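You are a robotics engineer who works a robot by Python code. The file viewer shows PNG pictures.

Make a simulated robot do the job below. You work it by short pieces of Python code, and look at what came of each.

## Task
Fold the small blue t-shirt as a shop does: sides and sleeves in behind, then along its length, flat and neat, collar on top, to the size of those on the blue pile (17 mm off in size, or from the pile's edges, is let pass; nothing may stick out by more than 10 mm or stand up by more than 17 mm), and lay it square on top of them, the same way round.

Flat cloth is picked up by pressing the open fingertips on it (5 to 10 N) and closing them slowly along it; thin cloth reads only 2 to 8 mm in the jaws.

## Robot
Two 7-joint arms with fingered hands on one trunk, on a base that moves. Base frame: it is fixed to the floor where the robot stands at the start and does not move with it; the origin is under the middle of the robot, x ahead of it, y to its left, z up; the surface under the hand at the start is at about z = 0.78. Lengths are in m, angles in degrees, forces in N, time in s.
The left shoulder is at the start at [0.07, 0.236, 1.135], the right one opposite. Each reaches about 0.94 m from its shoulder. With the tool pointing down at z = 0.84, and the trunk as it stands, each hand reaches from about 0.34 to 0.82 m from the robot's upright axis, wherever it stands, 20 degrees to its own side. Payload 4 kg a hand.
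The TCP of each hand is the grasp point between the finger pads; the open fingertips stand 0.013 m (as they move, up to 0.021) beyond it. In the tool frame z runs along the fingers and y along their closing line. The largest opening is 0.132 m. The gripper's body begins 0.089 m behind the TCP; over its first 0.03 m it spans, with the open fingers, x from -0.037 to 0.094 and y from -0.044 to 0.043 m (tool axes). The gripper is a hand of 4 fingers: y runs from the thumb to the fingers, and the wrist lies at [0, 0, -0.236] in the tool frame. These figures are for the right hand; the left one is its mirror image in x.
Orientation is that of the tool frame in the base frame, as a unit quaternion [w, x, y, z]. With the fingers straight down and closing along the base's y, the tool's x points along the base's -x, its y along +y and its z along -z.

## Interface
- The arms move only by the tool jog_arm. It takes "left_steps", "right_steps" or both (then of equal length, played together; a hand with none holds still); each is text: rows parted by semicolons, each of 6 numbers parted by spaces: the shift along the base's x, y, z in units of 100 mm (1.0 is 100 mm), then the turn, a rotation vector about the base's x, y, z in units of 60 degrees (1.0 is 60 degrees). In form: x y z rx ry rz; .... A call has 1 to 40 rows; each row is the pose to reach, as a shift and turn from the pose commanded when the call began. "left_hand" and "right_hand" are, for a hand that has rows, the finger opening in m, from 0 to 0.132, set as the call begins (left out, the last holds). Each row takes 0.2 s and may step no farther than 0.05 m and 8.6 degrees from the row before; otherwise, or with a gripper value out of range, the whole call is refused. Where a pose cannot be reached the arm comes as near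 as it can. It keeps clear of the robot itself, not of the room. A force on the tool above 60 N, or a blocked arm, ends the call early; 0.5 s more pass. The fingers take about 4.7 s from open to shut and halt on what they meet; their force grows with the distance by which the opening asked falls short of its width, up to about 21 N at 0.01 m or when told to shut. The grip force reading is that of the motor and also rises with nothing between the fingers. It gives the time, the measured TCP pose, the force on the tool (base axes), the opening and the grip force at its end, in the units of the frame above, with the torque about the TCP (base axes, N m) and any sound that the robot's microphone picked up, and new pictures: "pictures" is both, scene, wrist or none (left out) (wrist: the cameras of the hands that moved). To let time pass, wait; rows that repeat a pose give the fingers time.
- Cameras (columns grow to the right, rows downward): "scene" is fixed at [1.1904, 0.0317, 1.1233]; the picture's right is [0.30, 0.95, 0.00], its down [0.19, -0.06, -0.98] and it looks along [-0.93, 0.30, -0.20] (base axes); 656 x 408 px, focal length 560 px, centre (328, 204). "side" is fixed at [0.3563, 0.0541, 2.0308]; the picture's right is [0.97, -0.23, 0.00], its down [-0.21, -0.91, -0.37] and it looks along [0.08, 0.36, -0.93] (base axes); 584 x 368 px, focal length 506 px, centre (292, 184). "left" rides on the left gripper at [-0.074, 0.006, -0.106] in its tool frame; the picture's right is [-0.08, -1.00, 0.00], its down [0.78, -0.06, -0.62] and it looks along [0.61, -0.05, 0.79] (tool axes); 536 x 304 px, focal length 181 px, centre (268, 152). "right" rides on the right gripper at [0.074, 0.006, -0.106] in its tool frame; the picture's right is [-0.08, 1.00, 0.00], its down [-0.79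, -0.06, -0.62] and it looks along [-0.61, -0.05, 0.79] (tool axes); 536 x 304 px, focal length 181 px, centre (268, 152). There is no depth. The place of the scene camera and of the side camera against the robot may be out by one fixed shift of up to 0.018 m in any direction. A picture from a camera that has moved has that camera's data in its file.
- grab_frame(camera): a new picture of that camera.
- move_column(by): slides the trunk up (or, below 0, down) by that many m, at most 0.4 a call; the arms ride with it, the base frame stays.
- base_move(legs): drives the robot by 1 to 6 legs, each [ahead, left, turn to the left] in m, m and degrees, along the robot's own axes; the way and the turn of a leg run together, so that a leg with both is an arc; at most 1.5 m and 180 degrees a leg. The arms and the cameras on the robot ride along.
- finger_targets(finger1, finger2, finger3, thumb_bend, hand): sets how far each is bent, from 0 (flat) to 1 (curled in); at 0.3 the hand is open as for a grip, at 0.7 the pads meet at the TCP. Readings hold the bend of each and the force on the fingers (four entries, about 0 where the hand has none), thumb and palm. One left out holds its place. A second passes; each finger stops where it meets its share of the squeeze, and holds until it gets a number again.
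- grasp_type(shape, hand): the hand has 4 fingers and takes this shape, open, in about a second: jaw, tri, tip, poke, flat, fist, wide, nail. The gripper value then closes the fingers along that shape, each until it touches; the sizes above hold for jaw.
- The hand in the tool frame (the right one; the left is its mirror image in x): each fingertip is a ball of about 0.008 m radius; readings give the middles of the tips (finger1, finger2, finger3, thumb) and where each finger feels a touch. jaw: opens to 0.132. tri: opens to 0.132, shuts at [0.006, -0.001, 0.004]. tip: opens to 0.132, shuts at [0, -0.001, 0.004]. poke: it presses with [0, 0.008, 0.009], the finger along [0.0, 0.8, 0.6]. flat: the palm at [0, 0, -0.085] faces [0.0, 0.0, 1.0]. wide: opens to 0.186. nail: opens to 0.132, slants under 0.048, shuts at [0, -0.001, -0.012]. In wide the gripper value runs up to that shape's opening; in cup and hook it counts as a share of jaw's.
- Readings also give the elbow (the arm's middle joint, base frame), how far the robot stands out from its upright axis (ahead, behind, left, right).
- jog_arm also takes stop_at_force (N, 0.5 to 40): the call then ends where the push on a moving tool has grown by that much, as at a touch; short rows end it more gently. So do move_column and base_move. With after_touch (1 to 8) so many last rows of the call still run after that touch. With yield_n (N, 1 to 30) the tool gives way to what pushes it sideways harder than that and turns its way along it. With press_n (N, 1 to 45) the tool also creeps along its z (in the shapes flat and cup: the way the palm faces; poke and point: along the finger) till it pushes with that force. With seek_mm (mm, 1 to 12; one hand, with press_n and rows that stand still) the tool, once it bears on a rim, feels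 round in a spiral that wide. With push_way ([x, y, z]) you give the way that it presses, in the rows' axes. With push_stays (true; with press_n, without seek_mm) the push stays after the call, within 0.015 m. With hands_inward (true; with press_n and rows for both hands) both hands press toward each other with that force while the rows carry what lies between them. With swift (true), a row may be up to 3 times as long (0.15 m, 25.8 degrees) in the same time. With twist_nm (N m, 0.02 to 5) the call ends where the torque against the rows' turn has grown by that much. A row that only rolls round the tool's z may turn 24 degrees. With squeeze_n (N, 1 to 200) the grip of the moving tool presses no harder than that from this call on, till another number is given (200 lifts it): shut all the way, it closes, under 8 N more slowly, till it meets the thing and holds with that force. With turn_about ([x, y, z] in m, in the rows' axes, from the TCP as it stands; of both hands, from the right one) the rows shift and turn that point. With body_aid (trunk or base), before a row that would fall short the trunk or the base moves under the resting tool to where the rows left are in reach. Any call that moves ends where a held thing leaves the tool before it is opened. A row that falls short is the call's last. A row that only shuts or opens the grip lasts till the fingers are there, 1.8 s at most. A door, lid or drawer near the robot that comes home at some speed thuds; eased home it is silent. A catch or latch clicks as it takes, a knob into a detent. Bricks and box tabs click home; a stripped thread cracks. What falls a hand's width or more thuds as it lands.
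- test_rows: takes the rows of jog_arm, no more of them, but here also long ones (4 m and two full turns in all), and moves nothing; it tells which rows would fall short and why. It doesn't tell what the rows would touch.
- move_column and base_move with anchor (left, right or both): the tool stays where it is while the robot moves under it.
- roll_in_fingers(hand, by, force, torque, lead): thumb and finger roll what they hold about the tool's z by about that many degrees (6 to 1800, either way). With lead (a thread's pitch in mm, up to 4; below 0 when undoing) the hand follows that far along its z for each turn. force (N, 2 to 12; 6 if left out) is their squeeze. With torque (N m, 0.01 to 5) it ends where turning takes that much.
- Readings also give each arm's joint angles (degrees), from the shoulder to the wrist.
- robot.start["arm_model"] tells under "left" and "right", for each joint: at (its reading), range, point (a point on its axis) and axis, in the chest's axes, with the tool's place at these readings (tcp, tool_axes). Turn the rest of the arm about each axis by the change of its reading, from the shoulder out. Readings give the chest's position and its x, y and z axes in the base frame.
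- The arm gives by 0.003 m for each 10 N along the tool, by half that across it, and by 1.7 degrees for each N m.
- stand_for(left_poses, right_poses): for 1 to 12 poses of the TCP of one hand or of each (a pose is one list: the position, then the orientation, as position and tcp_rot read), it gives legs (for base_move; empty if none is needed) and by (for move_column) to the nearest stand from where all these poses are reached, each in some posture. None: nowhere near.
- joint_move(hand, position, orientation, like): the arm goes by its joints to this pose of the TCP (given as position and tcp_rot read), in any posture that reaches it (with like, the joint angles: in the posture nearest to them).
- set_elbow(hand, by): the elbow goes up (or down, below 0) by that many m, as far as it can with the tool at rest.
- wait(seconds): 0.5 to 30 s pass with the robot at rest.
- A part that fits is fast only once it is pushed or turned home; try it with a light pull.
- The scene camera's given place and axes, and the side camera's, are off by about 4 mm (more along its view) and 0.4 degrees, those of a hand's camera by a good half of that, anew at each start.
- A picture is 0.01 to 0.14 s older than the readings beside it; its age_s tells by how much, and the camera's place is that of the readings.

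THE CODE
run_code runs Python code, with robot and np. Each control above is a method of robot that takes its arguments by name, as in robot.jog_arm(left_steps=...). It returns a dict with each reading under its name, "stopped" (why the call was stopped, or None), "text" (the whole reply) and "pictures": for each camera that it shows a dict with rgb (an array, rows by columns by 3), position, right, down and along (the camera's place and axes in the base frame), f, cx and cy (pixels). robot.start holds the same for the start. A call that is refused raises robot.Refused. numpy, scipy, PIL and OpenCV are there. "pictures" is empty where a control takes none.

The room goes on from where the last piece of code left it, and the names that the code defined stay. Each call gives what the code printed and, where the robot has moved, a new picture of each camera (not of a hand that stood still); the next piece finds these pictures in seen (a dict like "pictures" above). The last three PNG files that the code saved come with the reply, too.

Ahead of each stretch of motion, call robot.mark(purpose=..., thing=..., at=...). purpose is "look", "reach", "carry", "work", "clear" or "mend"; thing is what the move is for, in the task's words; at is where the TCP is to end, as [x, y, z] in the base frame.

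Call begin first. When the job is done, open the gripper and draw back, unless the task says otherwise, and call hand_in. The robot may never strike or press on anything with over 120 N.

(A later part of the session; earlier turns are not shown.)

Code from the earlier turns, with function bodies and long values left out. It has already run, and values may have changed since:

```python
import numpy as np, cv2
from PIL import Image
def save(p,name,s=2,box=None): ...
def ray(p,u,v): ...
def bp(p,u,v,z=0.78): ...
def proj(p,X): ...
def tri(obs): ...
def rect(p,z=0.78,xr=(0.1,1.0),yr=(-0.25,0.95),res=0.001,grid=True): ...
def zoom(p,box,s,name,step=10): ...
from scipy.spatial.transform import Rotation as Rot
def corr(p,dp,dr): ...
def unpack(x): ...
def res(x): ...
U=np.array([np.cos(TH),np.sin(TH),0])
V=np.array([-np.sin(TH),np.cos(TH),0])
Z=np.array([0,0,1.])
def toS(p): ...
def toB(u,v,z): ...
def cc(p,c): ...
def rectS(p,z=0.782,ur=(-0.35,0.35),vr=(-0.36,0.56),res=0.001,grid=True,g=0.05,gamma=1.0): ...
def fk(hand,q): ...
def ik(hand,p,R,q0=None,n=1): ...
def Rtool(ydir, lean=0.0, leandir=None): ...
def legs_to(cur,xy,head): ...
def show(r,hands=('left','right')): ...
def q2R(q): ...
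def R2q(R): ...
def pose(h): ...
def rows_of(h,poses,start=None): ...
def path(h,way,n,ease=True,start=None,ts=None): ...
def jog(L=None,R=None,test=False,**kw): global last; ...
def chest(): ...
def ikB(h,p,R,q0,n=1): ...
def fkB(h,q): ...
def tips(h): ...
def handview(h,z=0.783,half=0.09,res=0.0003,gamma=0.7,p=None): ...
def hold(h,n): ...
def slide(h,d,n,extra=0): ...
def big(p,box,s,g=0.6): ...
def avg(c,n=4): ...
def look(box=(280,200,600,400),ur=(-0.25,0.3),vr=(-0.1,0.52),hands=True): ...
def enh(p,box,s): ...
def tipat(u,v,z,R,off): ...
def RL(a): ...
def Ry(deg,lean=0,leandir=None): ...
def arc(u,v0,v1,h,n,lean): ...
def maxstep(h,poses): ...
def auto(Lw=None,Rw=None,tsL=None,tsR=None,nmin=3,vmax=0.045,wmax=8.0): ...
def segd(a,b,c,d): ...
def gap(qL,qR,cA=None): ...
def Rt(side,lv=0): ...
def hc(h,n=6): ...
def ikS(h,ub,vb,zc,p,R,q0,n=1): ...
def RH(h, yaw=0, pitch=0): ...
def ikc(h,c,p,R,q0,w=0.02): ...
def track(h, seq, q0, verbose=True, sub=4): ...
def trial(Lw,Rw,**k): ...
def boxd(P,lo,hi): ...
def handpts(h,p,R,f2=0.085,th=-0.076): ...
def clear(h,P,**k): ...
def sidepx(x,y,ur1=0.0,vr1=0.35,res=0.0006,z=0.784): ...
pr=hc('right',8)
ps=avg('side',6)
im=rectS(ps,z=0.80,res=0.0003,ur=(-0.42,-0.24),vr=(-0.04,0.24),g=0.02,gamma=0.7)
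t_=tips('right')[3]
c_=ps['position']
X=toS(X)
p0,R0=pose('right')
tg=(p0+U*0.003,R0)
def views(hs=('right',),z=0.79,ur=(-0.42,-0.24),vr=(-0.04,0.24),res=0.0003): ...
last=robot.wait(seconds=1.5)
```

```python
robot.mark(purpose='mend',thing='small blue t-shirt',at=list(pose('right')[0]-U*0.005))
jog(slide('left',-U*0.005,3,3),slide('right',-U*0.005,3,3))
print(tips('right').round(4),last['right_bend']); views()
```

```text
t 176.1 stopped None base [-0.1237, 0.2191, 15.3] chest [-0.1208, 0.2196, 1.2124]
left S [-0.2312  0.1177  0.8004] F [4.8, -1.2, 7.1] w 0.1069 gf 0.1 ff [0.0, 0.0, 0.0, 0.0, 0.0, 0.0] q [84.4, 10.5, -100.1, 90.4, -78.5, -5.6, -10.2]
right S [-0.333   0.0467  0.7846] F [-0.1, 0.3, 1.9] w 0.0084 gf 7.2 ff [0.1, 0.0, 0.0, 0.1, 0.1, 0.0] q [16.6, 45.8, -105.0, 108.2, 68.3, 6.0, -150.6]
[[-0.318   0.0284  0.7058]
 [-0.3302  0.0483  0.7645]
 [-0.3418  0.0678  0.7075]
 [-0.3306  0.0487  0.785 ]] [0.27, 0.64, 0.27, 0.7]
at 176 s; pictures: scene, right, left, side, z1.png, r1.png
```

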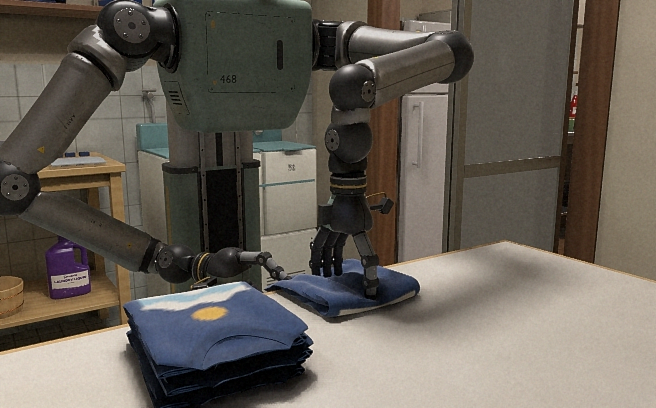

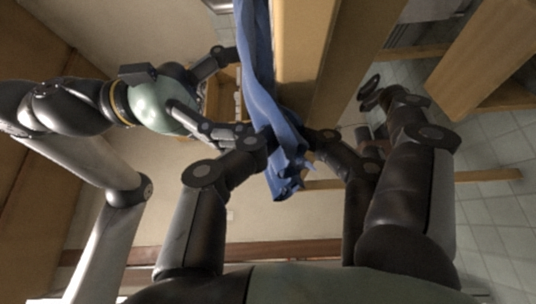

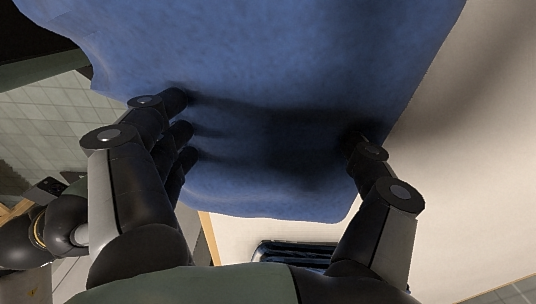

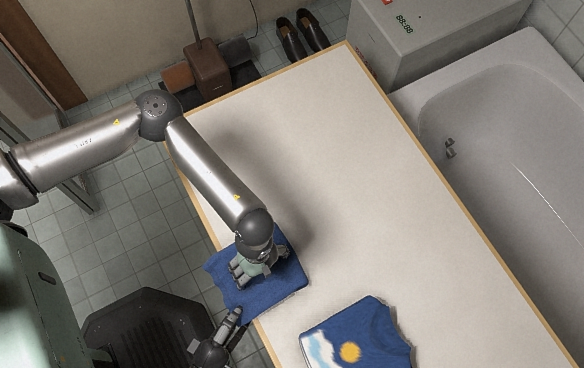

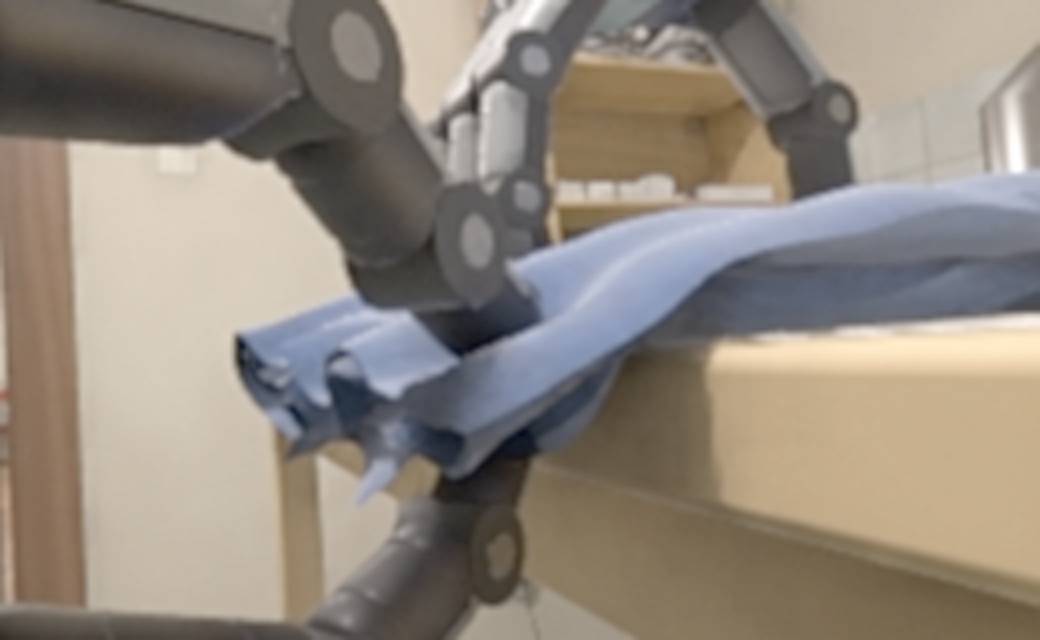

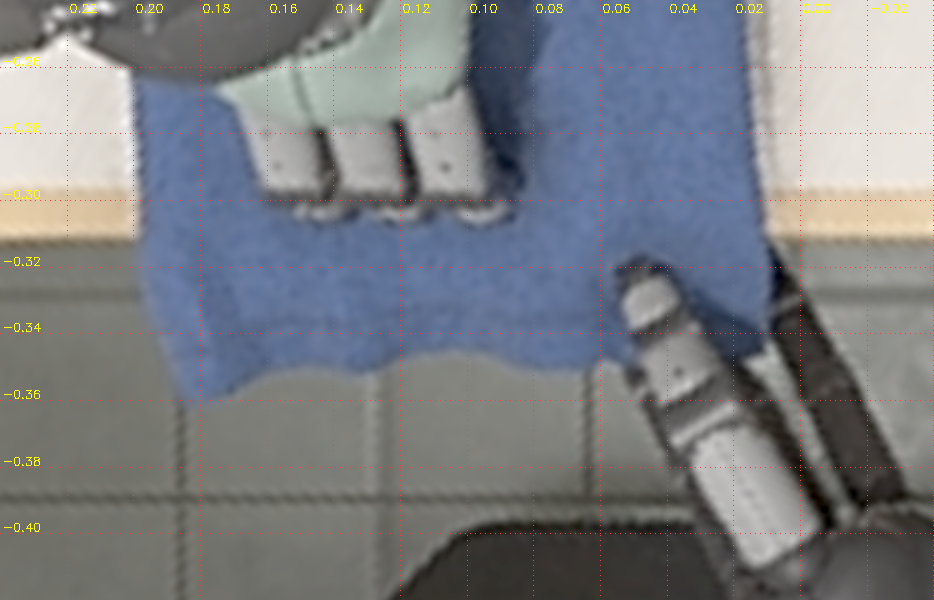

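```python
pL,RL0=pose('left'); pR,RR0=pose('right')
robot.mark(purpose='reach',thing='small blue t-shirt',at=list(toB(-0.336,0.172,0.784)))
Lp=path('left',[(pL+Z*0.025,RL0),(toB(-0.25,0.135,0.875),RH('left',8,86))],6)
Rp=path('right',[(pR+Z*0.010,RR0)],6)
jog(Lp,Rp)
if last['stopped']:
    Lp,Rp=auto([(toB(-0.25,0.135,0.875),RH('left',8,86))],[(pR+Z*0.010,RR0)],nmin=4); jog(Lp,Rp)
last=robot.grasp_type(shape='tip',hand='left'); show(last)
print(tips('right').round(4)); views()
endL=(toB(-0.372,0.195,0.785),RH('left',32,0))
cl={'b':[(toB(-0.29,0.17,0.885),RH('left',32,62)),(toB(-0.34,0.19,0.84),RH('left',45,35)),endL],
    'd':[(toB(-0.30,0.17,0.88),RH('left',30,68)),(toB(-0.36,0.19,0.83),RH('left',38,45)),endL]}
for k,w in cl.items():
    Lp,_,ok=trial(w,None); print(k,clear('left',Lp)[0])
    q=np.array(last['left_joint angles']);c=chest()[0];g=[]
    for b in Lp:
        q,e,pts=ikc('left',c,*b,q); g.append(gap(q,last['right_joint angles']))
    print(np.round(g,3),q.round(0))
```

```text
t 178.3 stopped None base [-0.1237, 0.2191, 15.3] chest [-0.1207, 0.22, 1.2124]
left S [-0.2503  0.1359  0.8737] F [3.5, -1.5, 2.5] w 0.1069 gf 0.0 ff [0.1, 0.0, 0.0, 0.0, 0.0, 0.0] q [97.1, 21.4, -103.8, 110.9, -69.2, -2.0, -0.9]
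right S [-0.3331  0.0468  0.7942] F [-0.3, 0.1, -0.1] w 0.0078 gf 6.7 ff [0.1, 0.1, 0.0, 0.0, 0.0, 0.0] q [17.0, 46.8, -105.1, 110.5, 68.0, 5.4, -151.8]
t 179.2 stopped None base [-0.1237, 0.2191, 15.3] chest [-0.1207, 0.22, 1.2124]
left S [-0.2503  0.1359  0.8737] F [3.4, -1.5, 2.6] w 0.131 gf 0.1 ff [0.0, 0.1, 0.1, 0.0, 0.1, 0.0] q [97.1, 21.4, -103.8, 110.9, -69.2, -2.0, -0.9]
right S [-0.3331  0.0469  0.7942] F [-0.1, 0.2, 0.0] w 0.0078 gf 6.7 ff [0.0, 0.0, 0.1, 0.0, 0.0, 0.0] q [17.0, 46.8, -105.1, 110.5, 68.0, 5.4, -151.8]
[[-0.3182  0.0287  0.7154]
 [-0.3304  0.0485  0.7741]
 [-0.342   0.0681  0.7171]
 [-0.331   0.0471  0.7947]]
16 ['every row is in reach']
b [0.078 0.078 0.077 0.075 0.074 0.072 0.068 0.066 0.067 0.057 0.06  0.064 0.062 0.058 0.055 0.052]
[0.274 0.276 0.278 0.28  0.282 0.281 0.278 0.273 0.269 0.267 0.261 0.256 0.253 0.25  0.248 0.247] [  15.   46. -110.  109.   74.    8. -153.]
19 ['every row is in reach']
d [0.077 0.078 0.079 0.08  0.081 0.083 0.086 0.088 0.092 0.09  0.083 0.08  0.08  0.08  0.077 0.07  0.063 0.057 0.052]
[0.272 0.273 0.275 0.276 0.277 0.279 0.278 0.273 0.268 0.264 0.261 0.258 0.254 0.252 0.25  0.249 0.248 0.247 0.247] [ -34.   37.  -41.  114.   22.   22. -170.]
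at 179 s; pictures: scene, right, left, side, z1.png, r1.png
```

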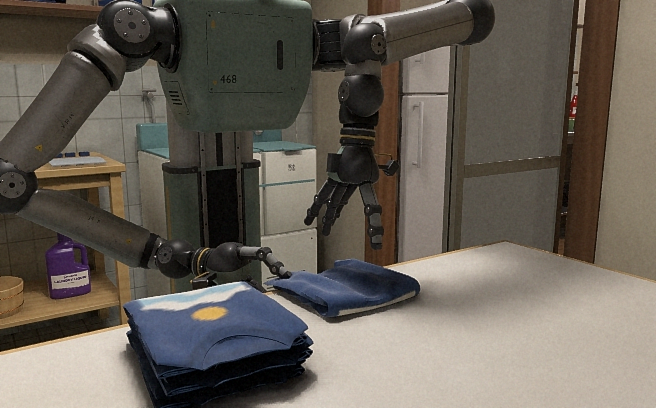

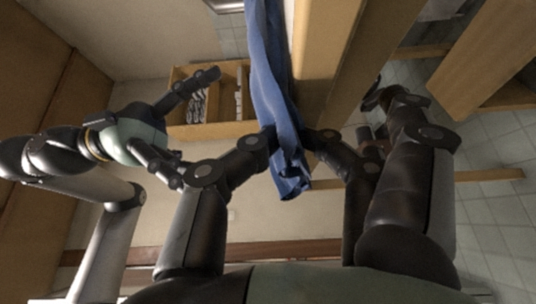

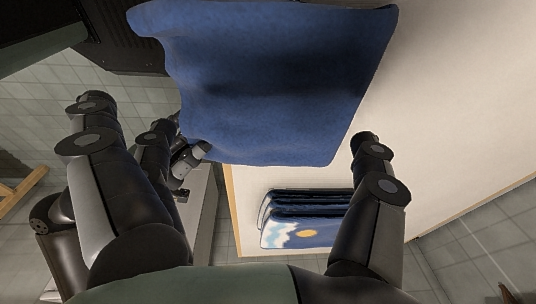

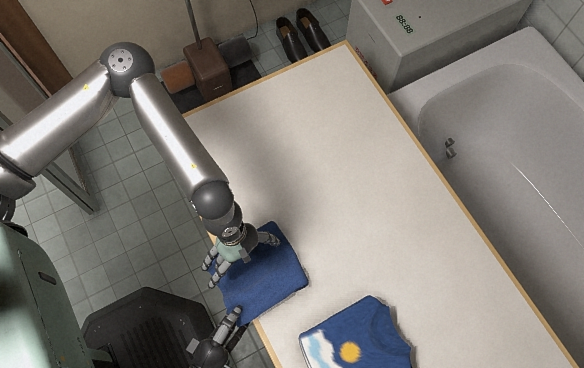

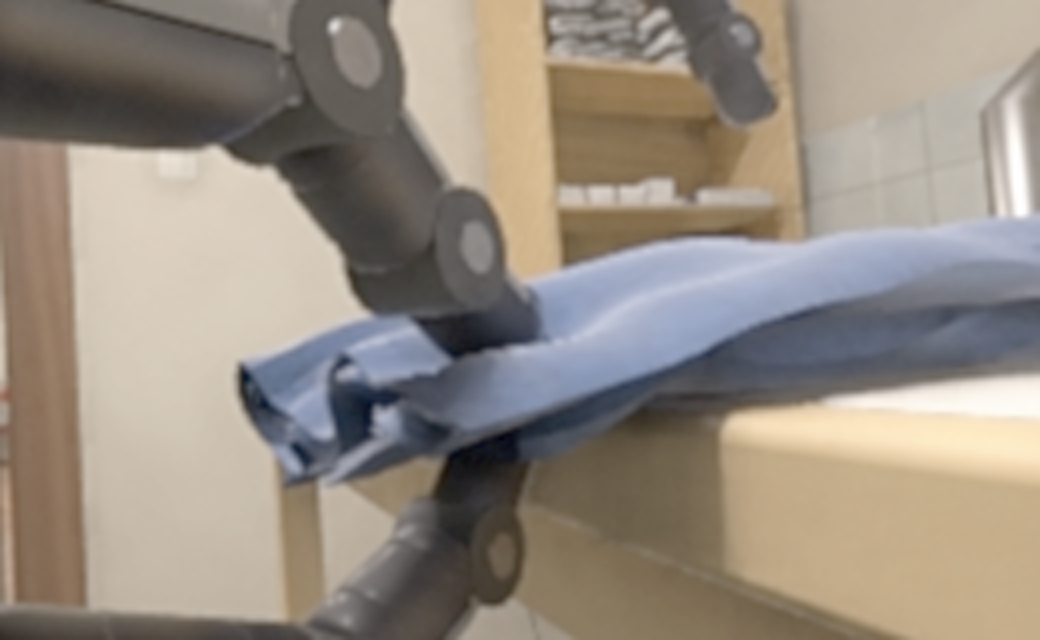

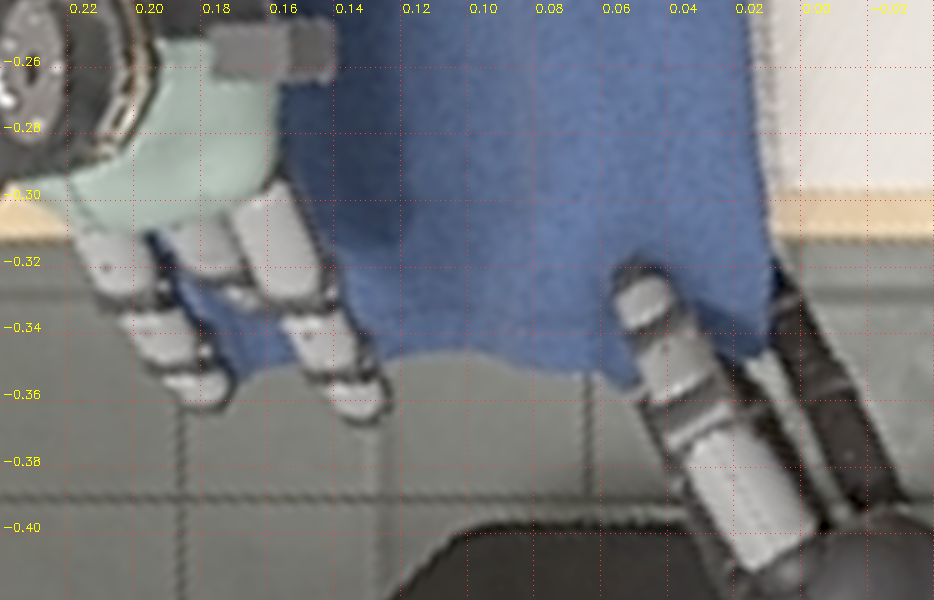

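```python
endL=(toB(-0.385,0.203,0.780),RH('left',32,0))
w=[(toB(-0.30,0.175,0.885),RH('left',32,62)),(toB(-0.365,0.20,0.84),RH('left',45,35)),endL]
Lp,_,ok=trial(w,None)
d=[boxd(handpts('left',p,R,f2=0.05 if i>8 else 0.07,th=-0.045)[:4],np.array([-0.362,0.01,0.752]),np.array([-0.14,0.205,0.81])).min()-0.008 for i,(p,R) in enumerate(Lp)]
print(np.round(d,3))
if ok and min(d)>0.008:
    jog(Lp,None,left_hand=0.066)
    print(tips('left').round(4)); views(('left','right'))
```

```text
17 ['every row is in reach']
[0.046 0.045 0.043 0.039 0.033 0.03  0.023 0.017 0.023 0.018 0.021 0.021 0.02  0.018 0.017 0.018 0.016]
t 183.1 stopped None base [-0.1237, 0.2191, 15.3] chest [-0.1227, 0.2201, 1.2127]
left S [-0.3839  0.2033  0.78  ] F [4.9, -2.6, -3.2] w 0.067 gf 0.1 ff [0.0, 0.0, 0.0, 0.0, 0.1, 0.1] q [11.2, 46.9, -107.0, 108.8, 72.5, 11.3, -152.6]
right S [-0.3331  0.0474  0.7941] F [-0.1, 0.1, 0.2] w 0.0078 gf 6.7 ff [0.0, 0.0, 0.0, 0.1, 0.0, 0.0] q [17.1, 46.7, -105.1, 110.3, 67.9, 5.3, -151.6]
[[-0.3795  0.2269  0.68  ]
 [-0.3796  0.2001  0.7388]
 [-0.4044  0.189   0.6802]
 [-0.3812  0.2012  0.8237]]
at 183 s; pictures: scene, left, side, z1.png, r1.png
```

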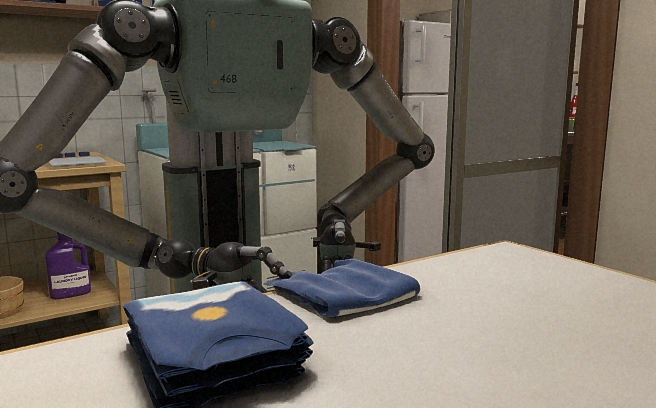

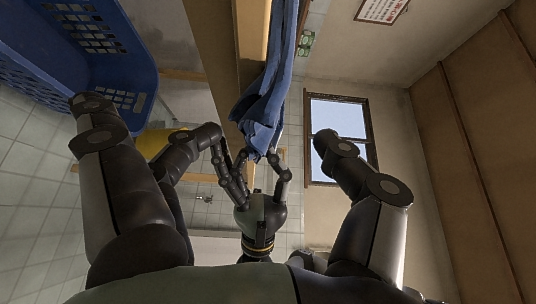

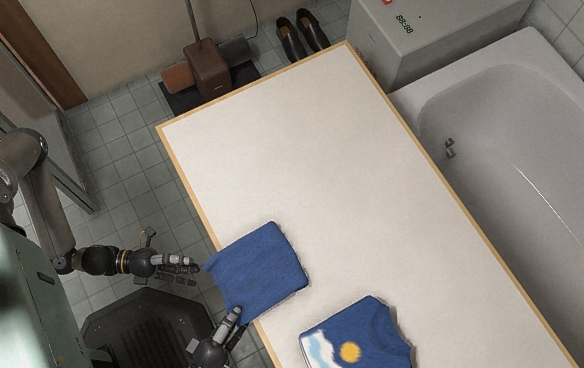

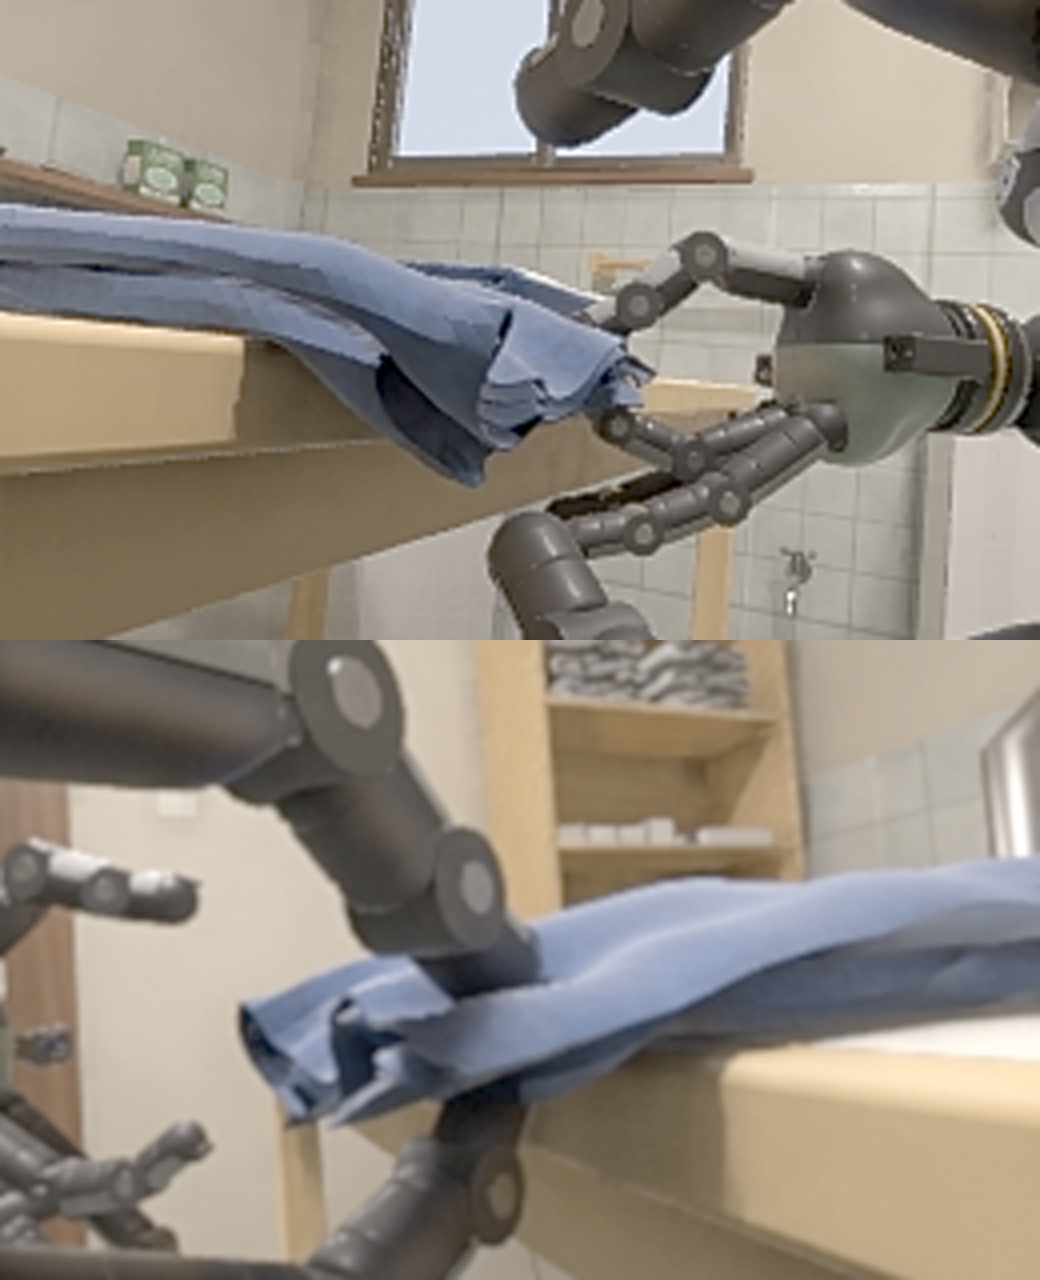

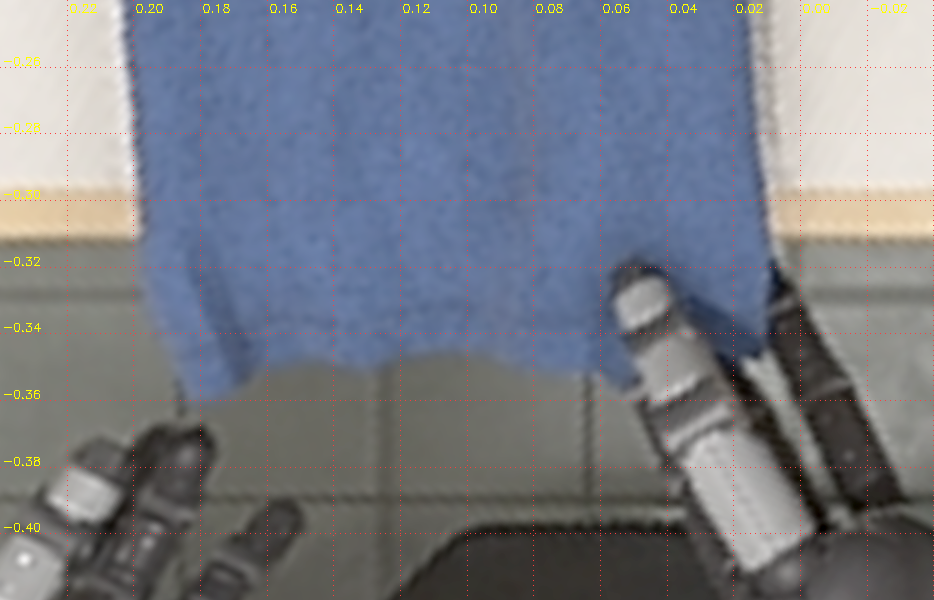

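```python
pl=hc('left',8); pr=hc('right',8); ps=avg('side',6)
Lpx=lambda x,y:(350-y/4,x/4); Rpx=lambda x,y:(190+(y-640)/4,260-x/4)
for nm,a,b in [('neckL',(478,486),(287,1122)),('hemL',(513,311),(240,1005))]:
    X,e=tri([(pl,*Lpx(*a)),(pr,*Rpx(*b))]); print(nm,toS(X).round(4),e)
    X,e=tri([(pl,*Lpx(*a)),(ps,*proj(ps,toB(-0.362,0.183,0.79)))]); print('   with side',toS(X).round(4),e)
im=big(pl,(170,0,350,260),5,0.55)
for v in np.arange(-0.6,0.31,0.02):
    for u_,z_,col in((-0.312,0.780,(255,0,0)),(-0.312,0.753,(0,255,0))):
        x,y=proj(pl,toB(u_,v,z_)); cv2.circle(im,(int((x-170)*5),int(y*5)),2,col,-1)
for h in('left','right'):
  for t_ in tips(h):
    x,y=proj(pl,toB(*t_)); cv2.circle(im,(int((x-170)*5),int(y*5)),3,(255,255,0),-1)
Image.fromarray(np.rot90(im,1).copy()).save('z1.png')
im=rectS(ps,z=0.79,res=0.0003,ur=(-0.42,-0.24),vr=(-0.04,0.26),g=0.02,gamma=0.7)
for h in('left','right'):
  for t_ in tips(h):
    c_=ps['position']; X=toB(*t_); X=toS(c_+(X-c_)*(0.79-c_[2])/(X[2]-c_[2]))
    cv2.circle(im,(int((0.26-X[1])/0.0003),int((-0.24-X[0])/0.0003)),27,(0,255,0),1)
Image.fromarray(im).save('r1.png')
```

```text
neckL [-0.3515  0.1747  0.7467] [array([ 1.5, -0.6]), array([1.1, 0.5])]
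   with side [-0.3637  0.1945  0.7493] [array([-0.1,  0.6]), array([ 0.1, -0.1])]
hemL [-0.3631  0.1844  0.7861] [array([1.6, 0.3]), array([ 1. , -0.2])]
   with side [-0.3625  0.1842  0.7848] [array([ 0.1, -0.4]), array([-0.1,  0.1])]
at 183 s; pictures: z1.png, r1.png
```

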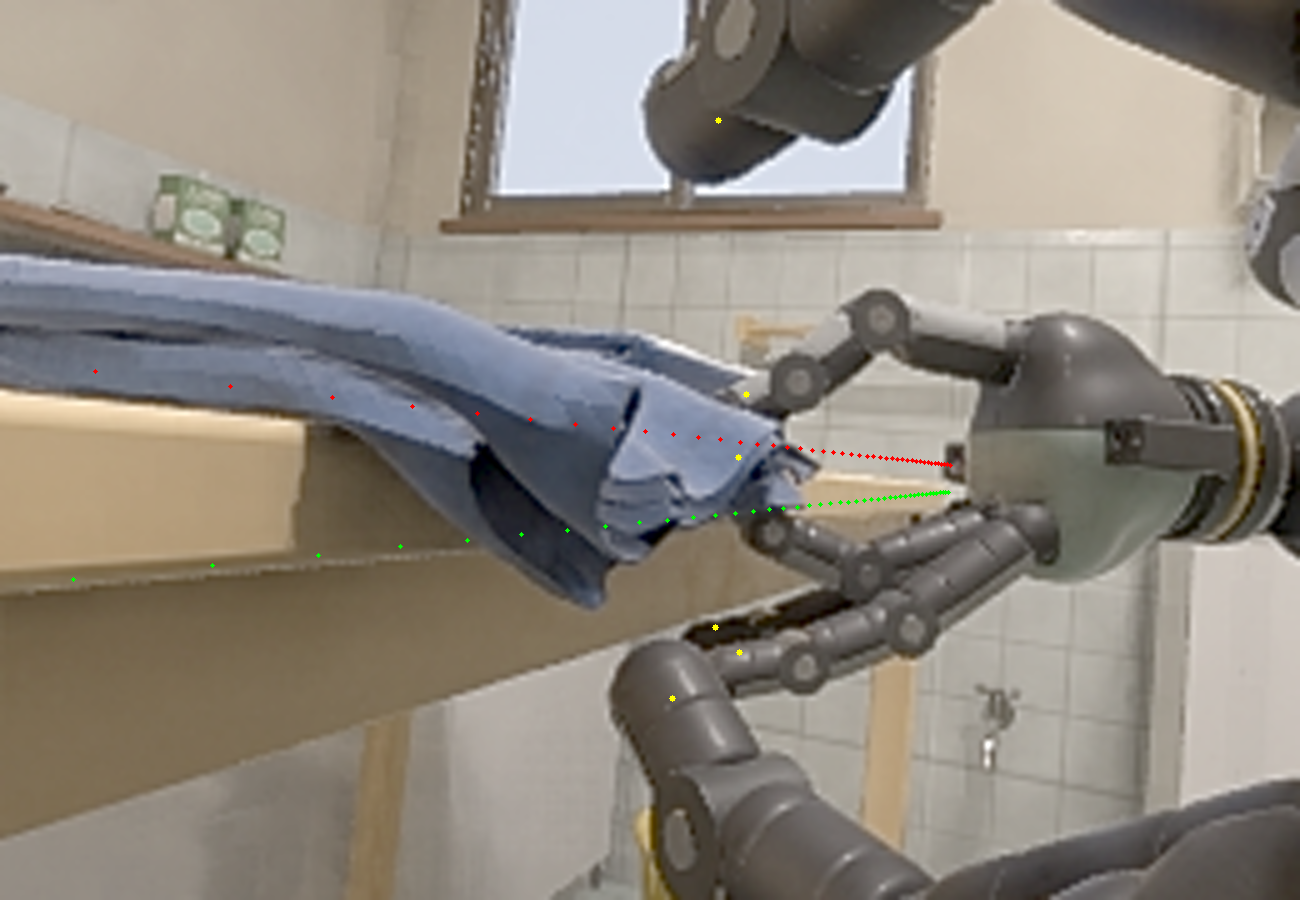

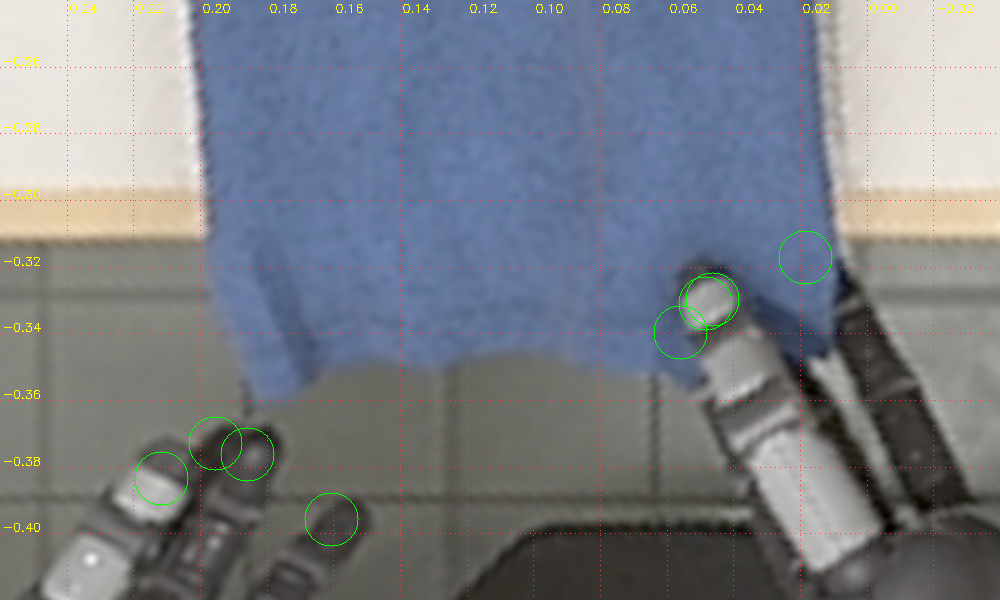

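```python
RLh=RH('left',32,0)
robot.mark(purpose='reach',thing='small blue t-shirt',at=list(toB(-0.337,0.171,0.786)))
jog(path('left',[(toB(-0.372,0.194,0.772),RLh),(toB(-0.337,0.171,0.773),RLh)],6),None,left_hand=0.076)
print(tips('left').round(4)); views(('left','right'))
```

```text
t 184.6 stopped None base [-0.1237, 0.2191, 15.3] chest [-0.1223, 0.2201, 1.2127]
left S [-0.3372  0.1713  0.7726] F [4.7, -2.4, -3.3] w 0.0748 gf 0.0 ff [0.0, 0.0, 0.0, 0.1, 0.0, 0.0] q [11.8, 42.1, -99.7, 105.3, 66.1, 7.0, -152.6]
right S [-0.3332  0.0473  0.7942] F [-0.2, 0.0, 0.1] w 0.0078 gf 6.6 ff [0.1, 0.0, 0.0, 0.0, 0.0, 0.1] q [17.1, 46.7, -105.1, 110.4, 67.9, 5.3, -151.6]
[[-0.3326  0.1957  0.6728]
 [-0.3326  0.1686  0.7273]
 [-0.3572  0.1575  0.6726]
 [-0.3339  0.1691  0.8192]]
at 185 s; pictures: scene, left, side, z1.png, r1.png
```

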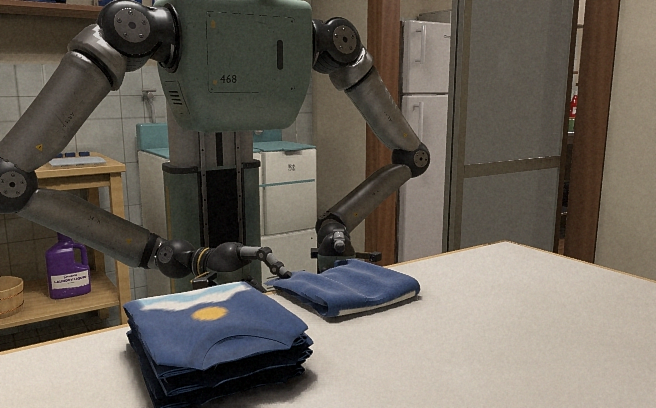

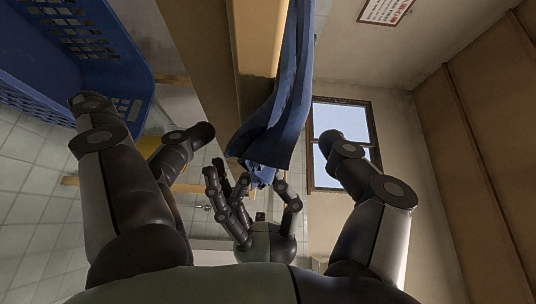

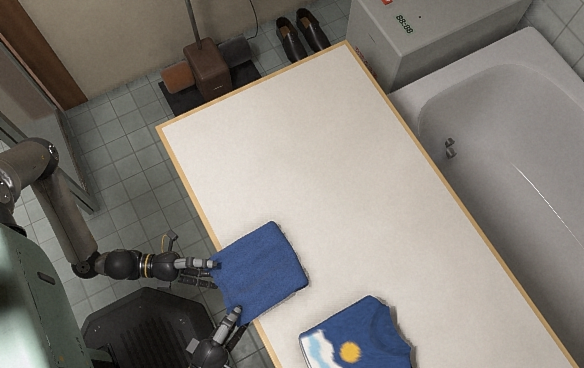

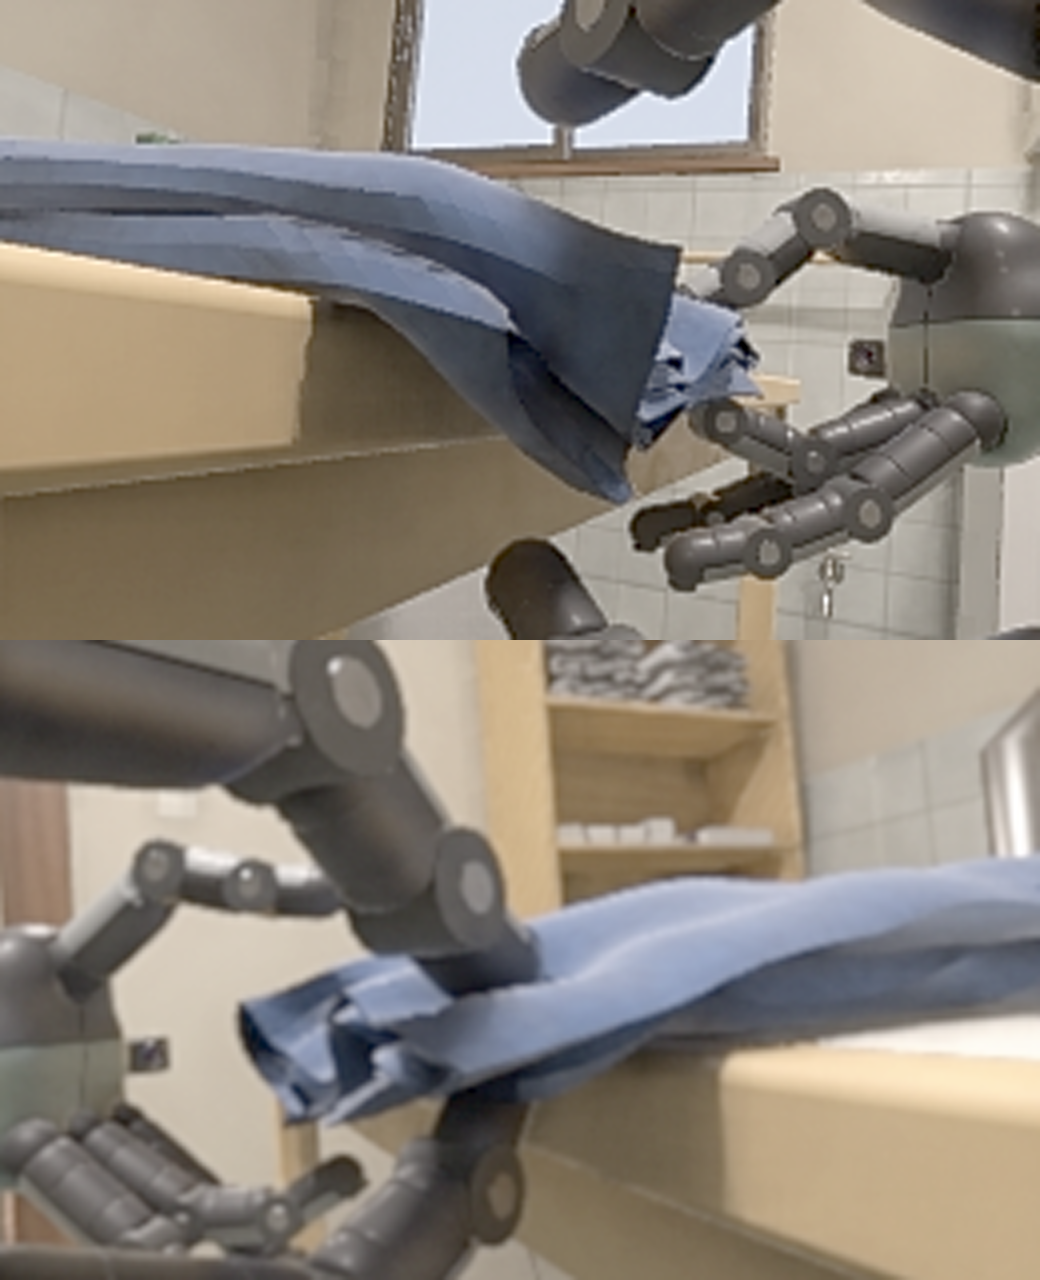

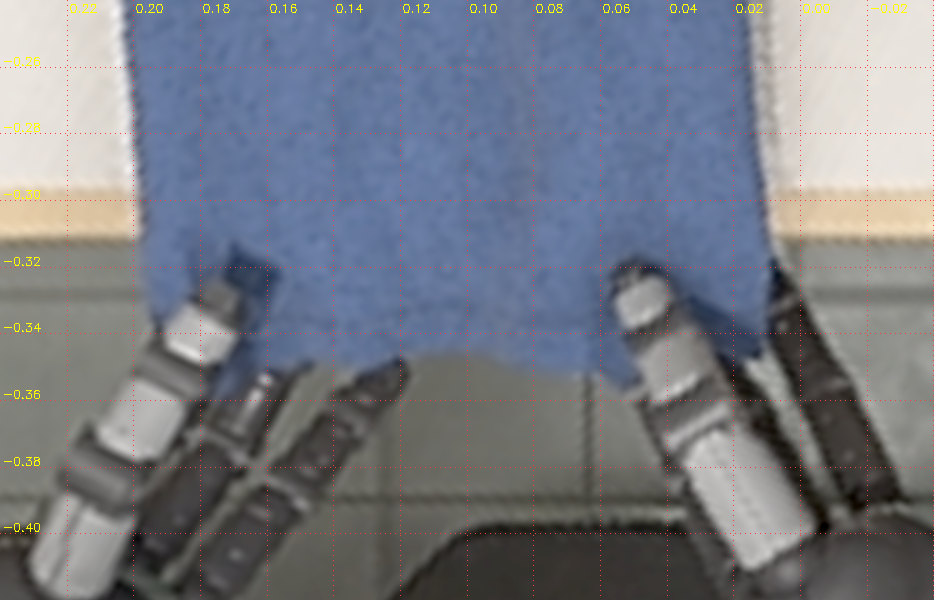

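```python
tg=(toB(-0.337,0.170,0.788),RLh)
jog(path('left',[tg],5)+[tg]*2,None,left_hand=0.0,squeeze_n=7)
if last['left_gripper_force']<5:
    last=robot.wait(seconds=1.5); show(last)
print(tips('left').round(4),last['left_bend']); print(tips('right').round(4)); views(('left','right'),ur=(-0.42,-0.10),res=0.0004)
```

```text
t 186.6 stopped None base [-0.1237, 0.2191, 15.3] chest [-0.1224, 0.2201, 1.2127]
left S [-0.337   0.1698  0.7878] F [4.9, -2.5, -3.4] w 0.0284 gf 0.0 ff [0.0, 0.0, 0.1, 0.0, 0.0, 0.0] q [12.3, 43.3, -99.8, 108.8, 65.7, 5.8, -154.7]
right S [-0.3331  0.0474  0.7942] F [0.2, 0.3, 0.4] w 0.0078 gf 6.6 ff [0.0, 0.1, 0.1, 0.0, 0.0, 0.0] q [17.1, 46.7, -105.1, 110.4, 67.9, 5.3, -151.6]
t 188.2 stopped None base [-0.1237, 0.2191, 15.3] chest [-0.1224, 0.2202, 1.2127]
left S [-0.337   0.1697  0.7879] F [4.9, -2.5, -3.1] w 0.0 gf 7.3 ff [0.0, 0.0, 0.0, 0.0, 0.1, 0.1] q [12.3, 43.3, -99.8, 108.8, 65.7, 5.8, -154.7]
right S [-0.3331  0.0474  0.7942] F [0.2, 0.2, 0.2] w 0.0078 gf 7.0 ff [0.0, 0.1, 0.0, 0.0, 0.0, 0.0] q [17.1, 46.7, -105.1, 110.3, 67.9, 5.3, -151.6]
[[-0.3325  0.1943  0.6895]
 [-0.3314  0.1659  0.78  ]
 [-0.3584  0.1566  0.6866]
 [-0.3328  0.1671  0.8008]] [0.04, 0.69, 0.02, 0.7]
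[[-0.3182  0.0292  0.7154]
 [-0.3304  0.0489  0.7741]
 [-0.342   0.0685  0.7171]
 [-0.331   0.0475  0.7947]]
at 189 s; pictures: scene, left, side, z1.png, r1.png
```

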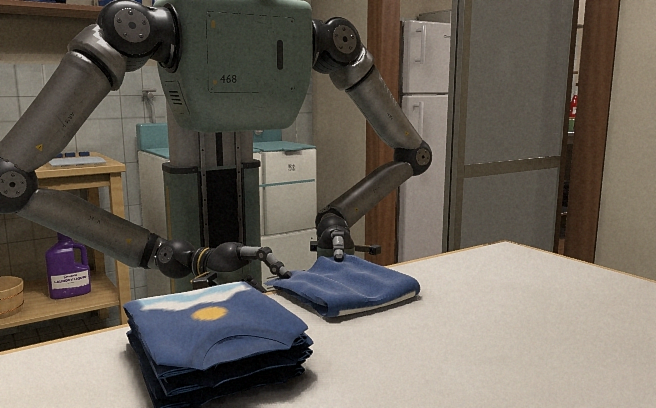

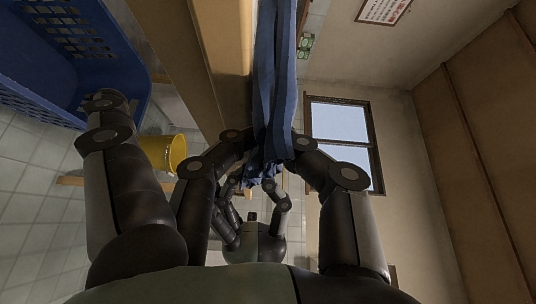

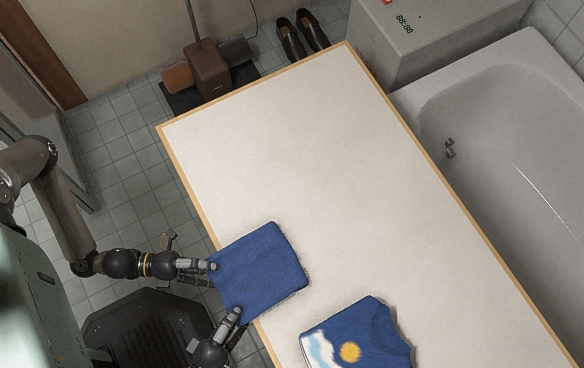

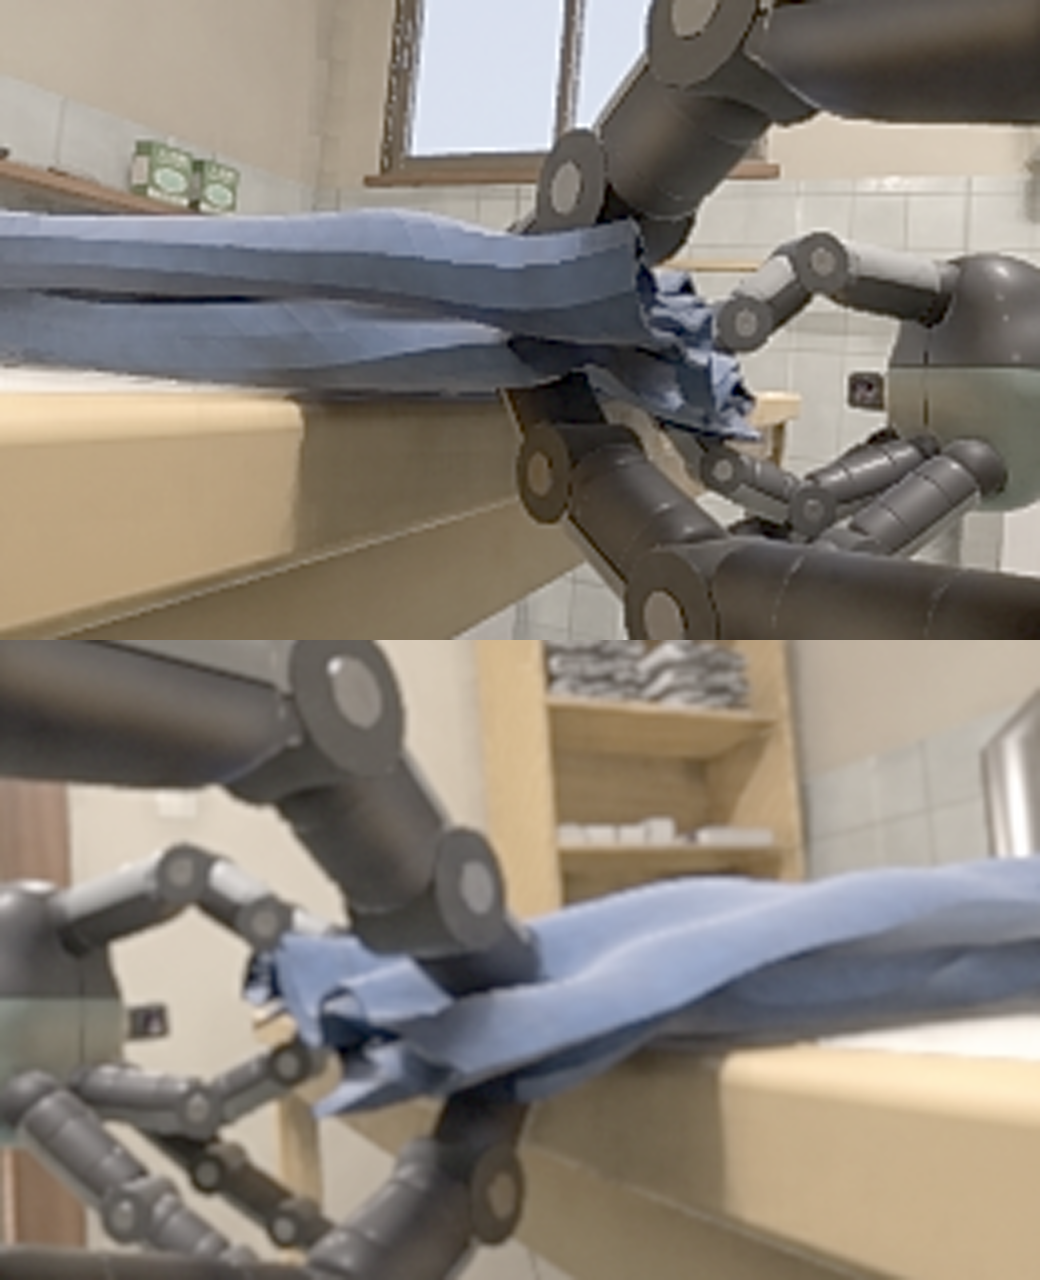

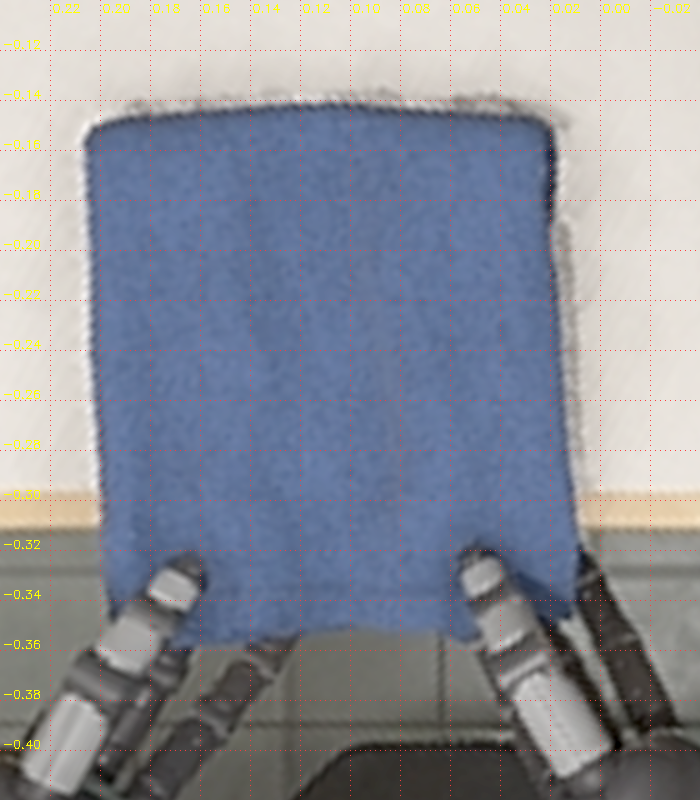

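```python
pl2=hc('left',8); pr2=hc('right',8)
Image.fromarray(np.vstack([zoom(dict(pl,rgb=big(pl,(0,0,536,304),1,0.5)),(0,0,300,220),3,None,20),zoom(dict(pl2,rgb=big(pl2,(0,0,536,304),1,0.5)),(0,0,300,220),3,None,20)])).save('a.png')
Image.fromarray(rectS(pl,z=0.0,res=0.002,ur=(-0.9,0.5),vr=(-1.2,0.4),g=0.1,gamma=0.5)).save('b.png')
print('start base S',toS(np.zeros(3)))
def pinch(h):
    t_=tips(h); return toB(*((t_[1]+t_[3])/2))
G0={h:(pinch(h),)+pose(h) for h in('left','right')}
OFF={h:G0[h][2].T@(G0[h][0]-G0[h][1]) for h in G0}
print({h:(toS(G0[h][0]).round(4),OFF[h].round(4)) for h in G0})
HALF=np.linalg.norm((G0['left'][0]-G0['right'][0])[:2])/2; print(HALF)
def both(u,v,z,pitch,yawz=0,half=None,roll=0):
    out=[]
    Rz=Rot.from_rotvec(Z*np.radians(yawz)).as_matrix()
    for h,s in(('left',1),('right',-1)):
        R=Rz@RH(h,32,pitch); c=toB(u,v,z)+Rz@V*s*(half or HALF)+Z*s*roll
        out.append((c-R@OFF[h],R))
    return out
def bpath(way,**k):
    W=[both(*w) for w in way]; return [w[0] for w in W],[w[1] for w in W]
vm=0.1072
way=[(-0.337,vm,0.815,14),(-0.32,vm,0.865,30),(-0.275,vm,0.925,48),(-0.22,vm,0.985,70),(-0.19,vm,1.075,90)]
Lw,Rw=bpath(way); ts=[0,0.16,0.34,0.54,0.76,1]
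Lp,Rp,ok=trial(Lw,Rw,tsL=ts,tsR=ts,nmin=20)
```

```text
start base S [-0.65552983 -0.12399351  0.        ]
{'left': (array([-0.3321,  0.1665,  0.7904]), array([ 0.0001, -0.0025,  0.0058])), 'right': (array([-0.3307,  0.0482,  0.7844]), array([0.0005, 0.0098, 0.0026]))}
0.05914387208428755
20 ['left hand would fall short: row 9, 10, 11, 12, 13, 14, 15, 16, 17, 18, 19, 20 (row 9: joint 4 at its end (1 is at the shoulder); short by 0.015 m and 4.0 degrees; another posture of the arm reaches the last pose; with body_aid the robot looks for a place from which the rows are in reach)', 'right hand would fall short: row 9, 10, 11, 12, 13, 14, 15, 16, 17, 18, 19, 20 (row 9: joint 4 at its end (1 is at the shoulder); short by 0.024 m and 6.0 degrees; another posture of the arm reaches the last pose; with body_aid the robot looks for a place from which the rows are in reach)']
at 189 s; pictures: scene, side, a.png, b.png
```

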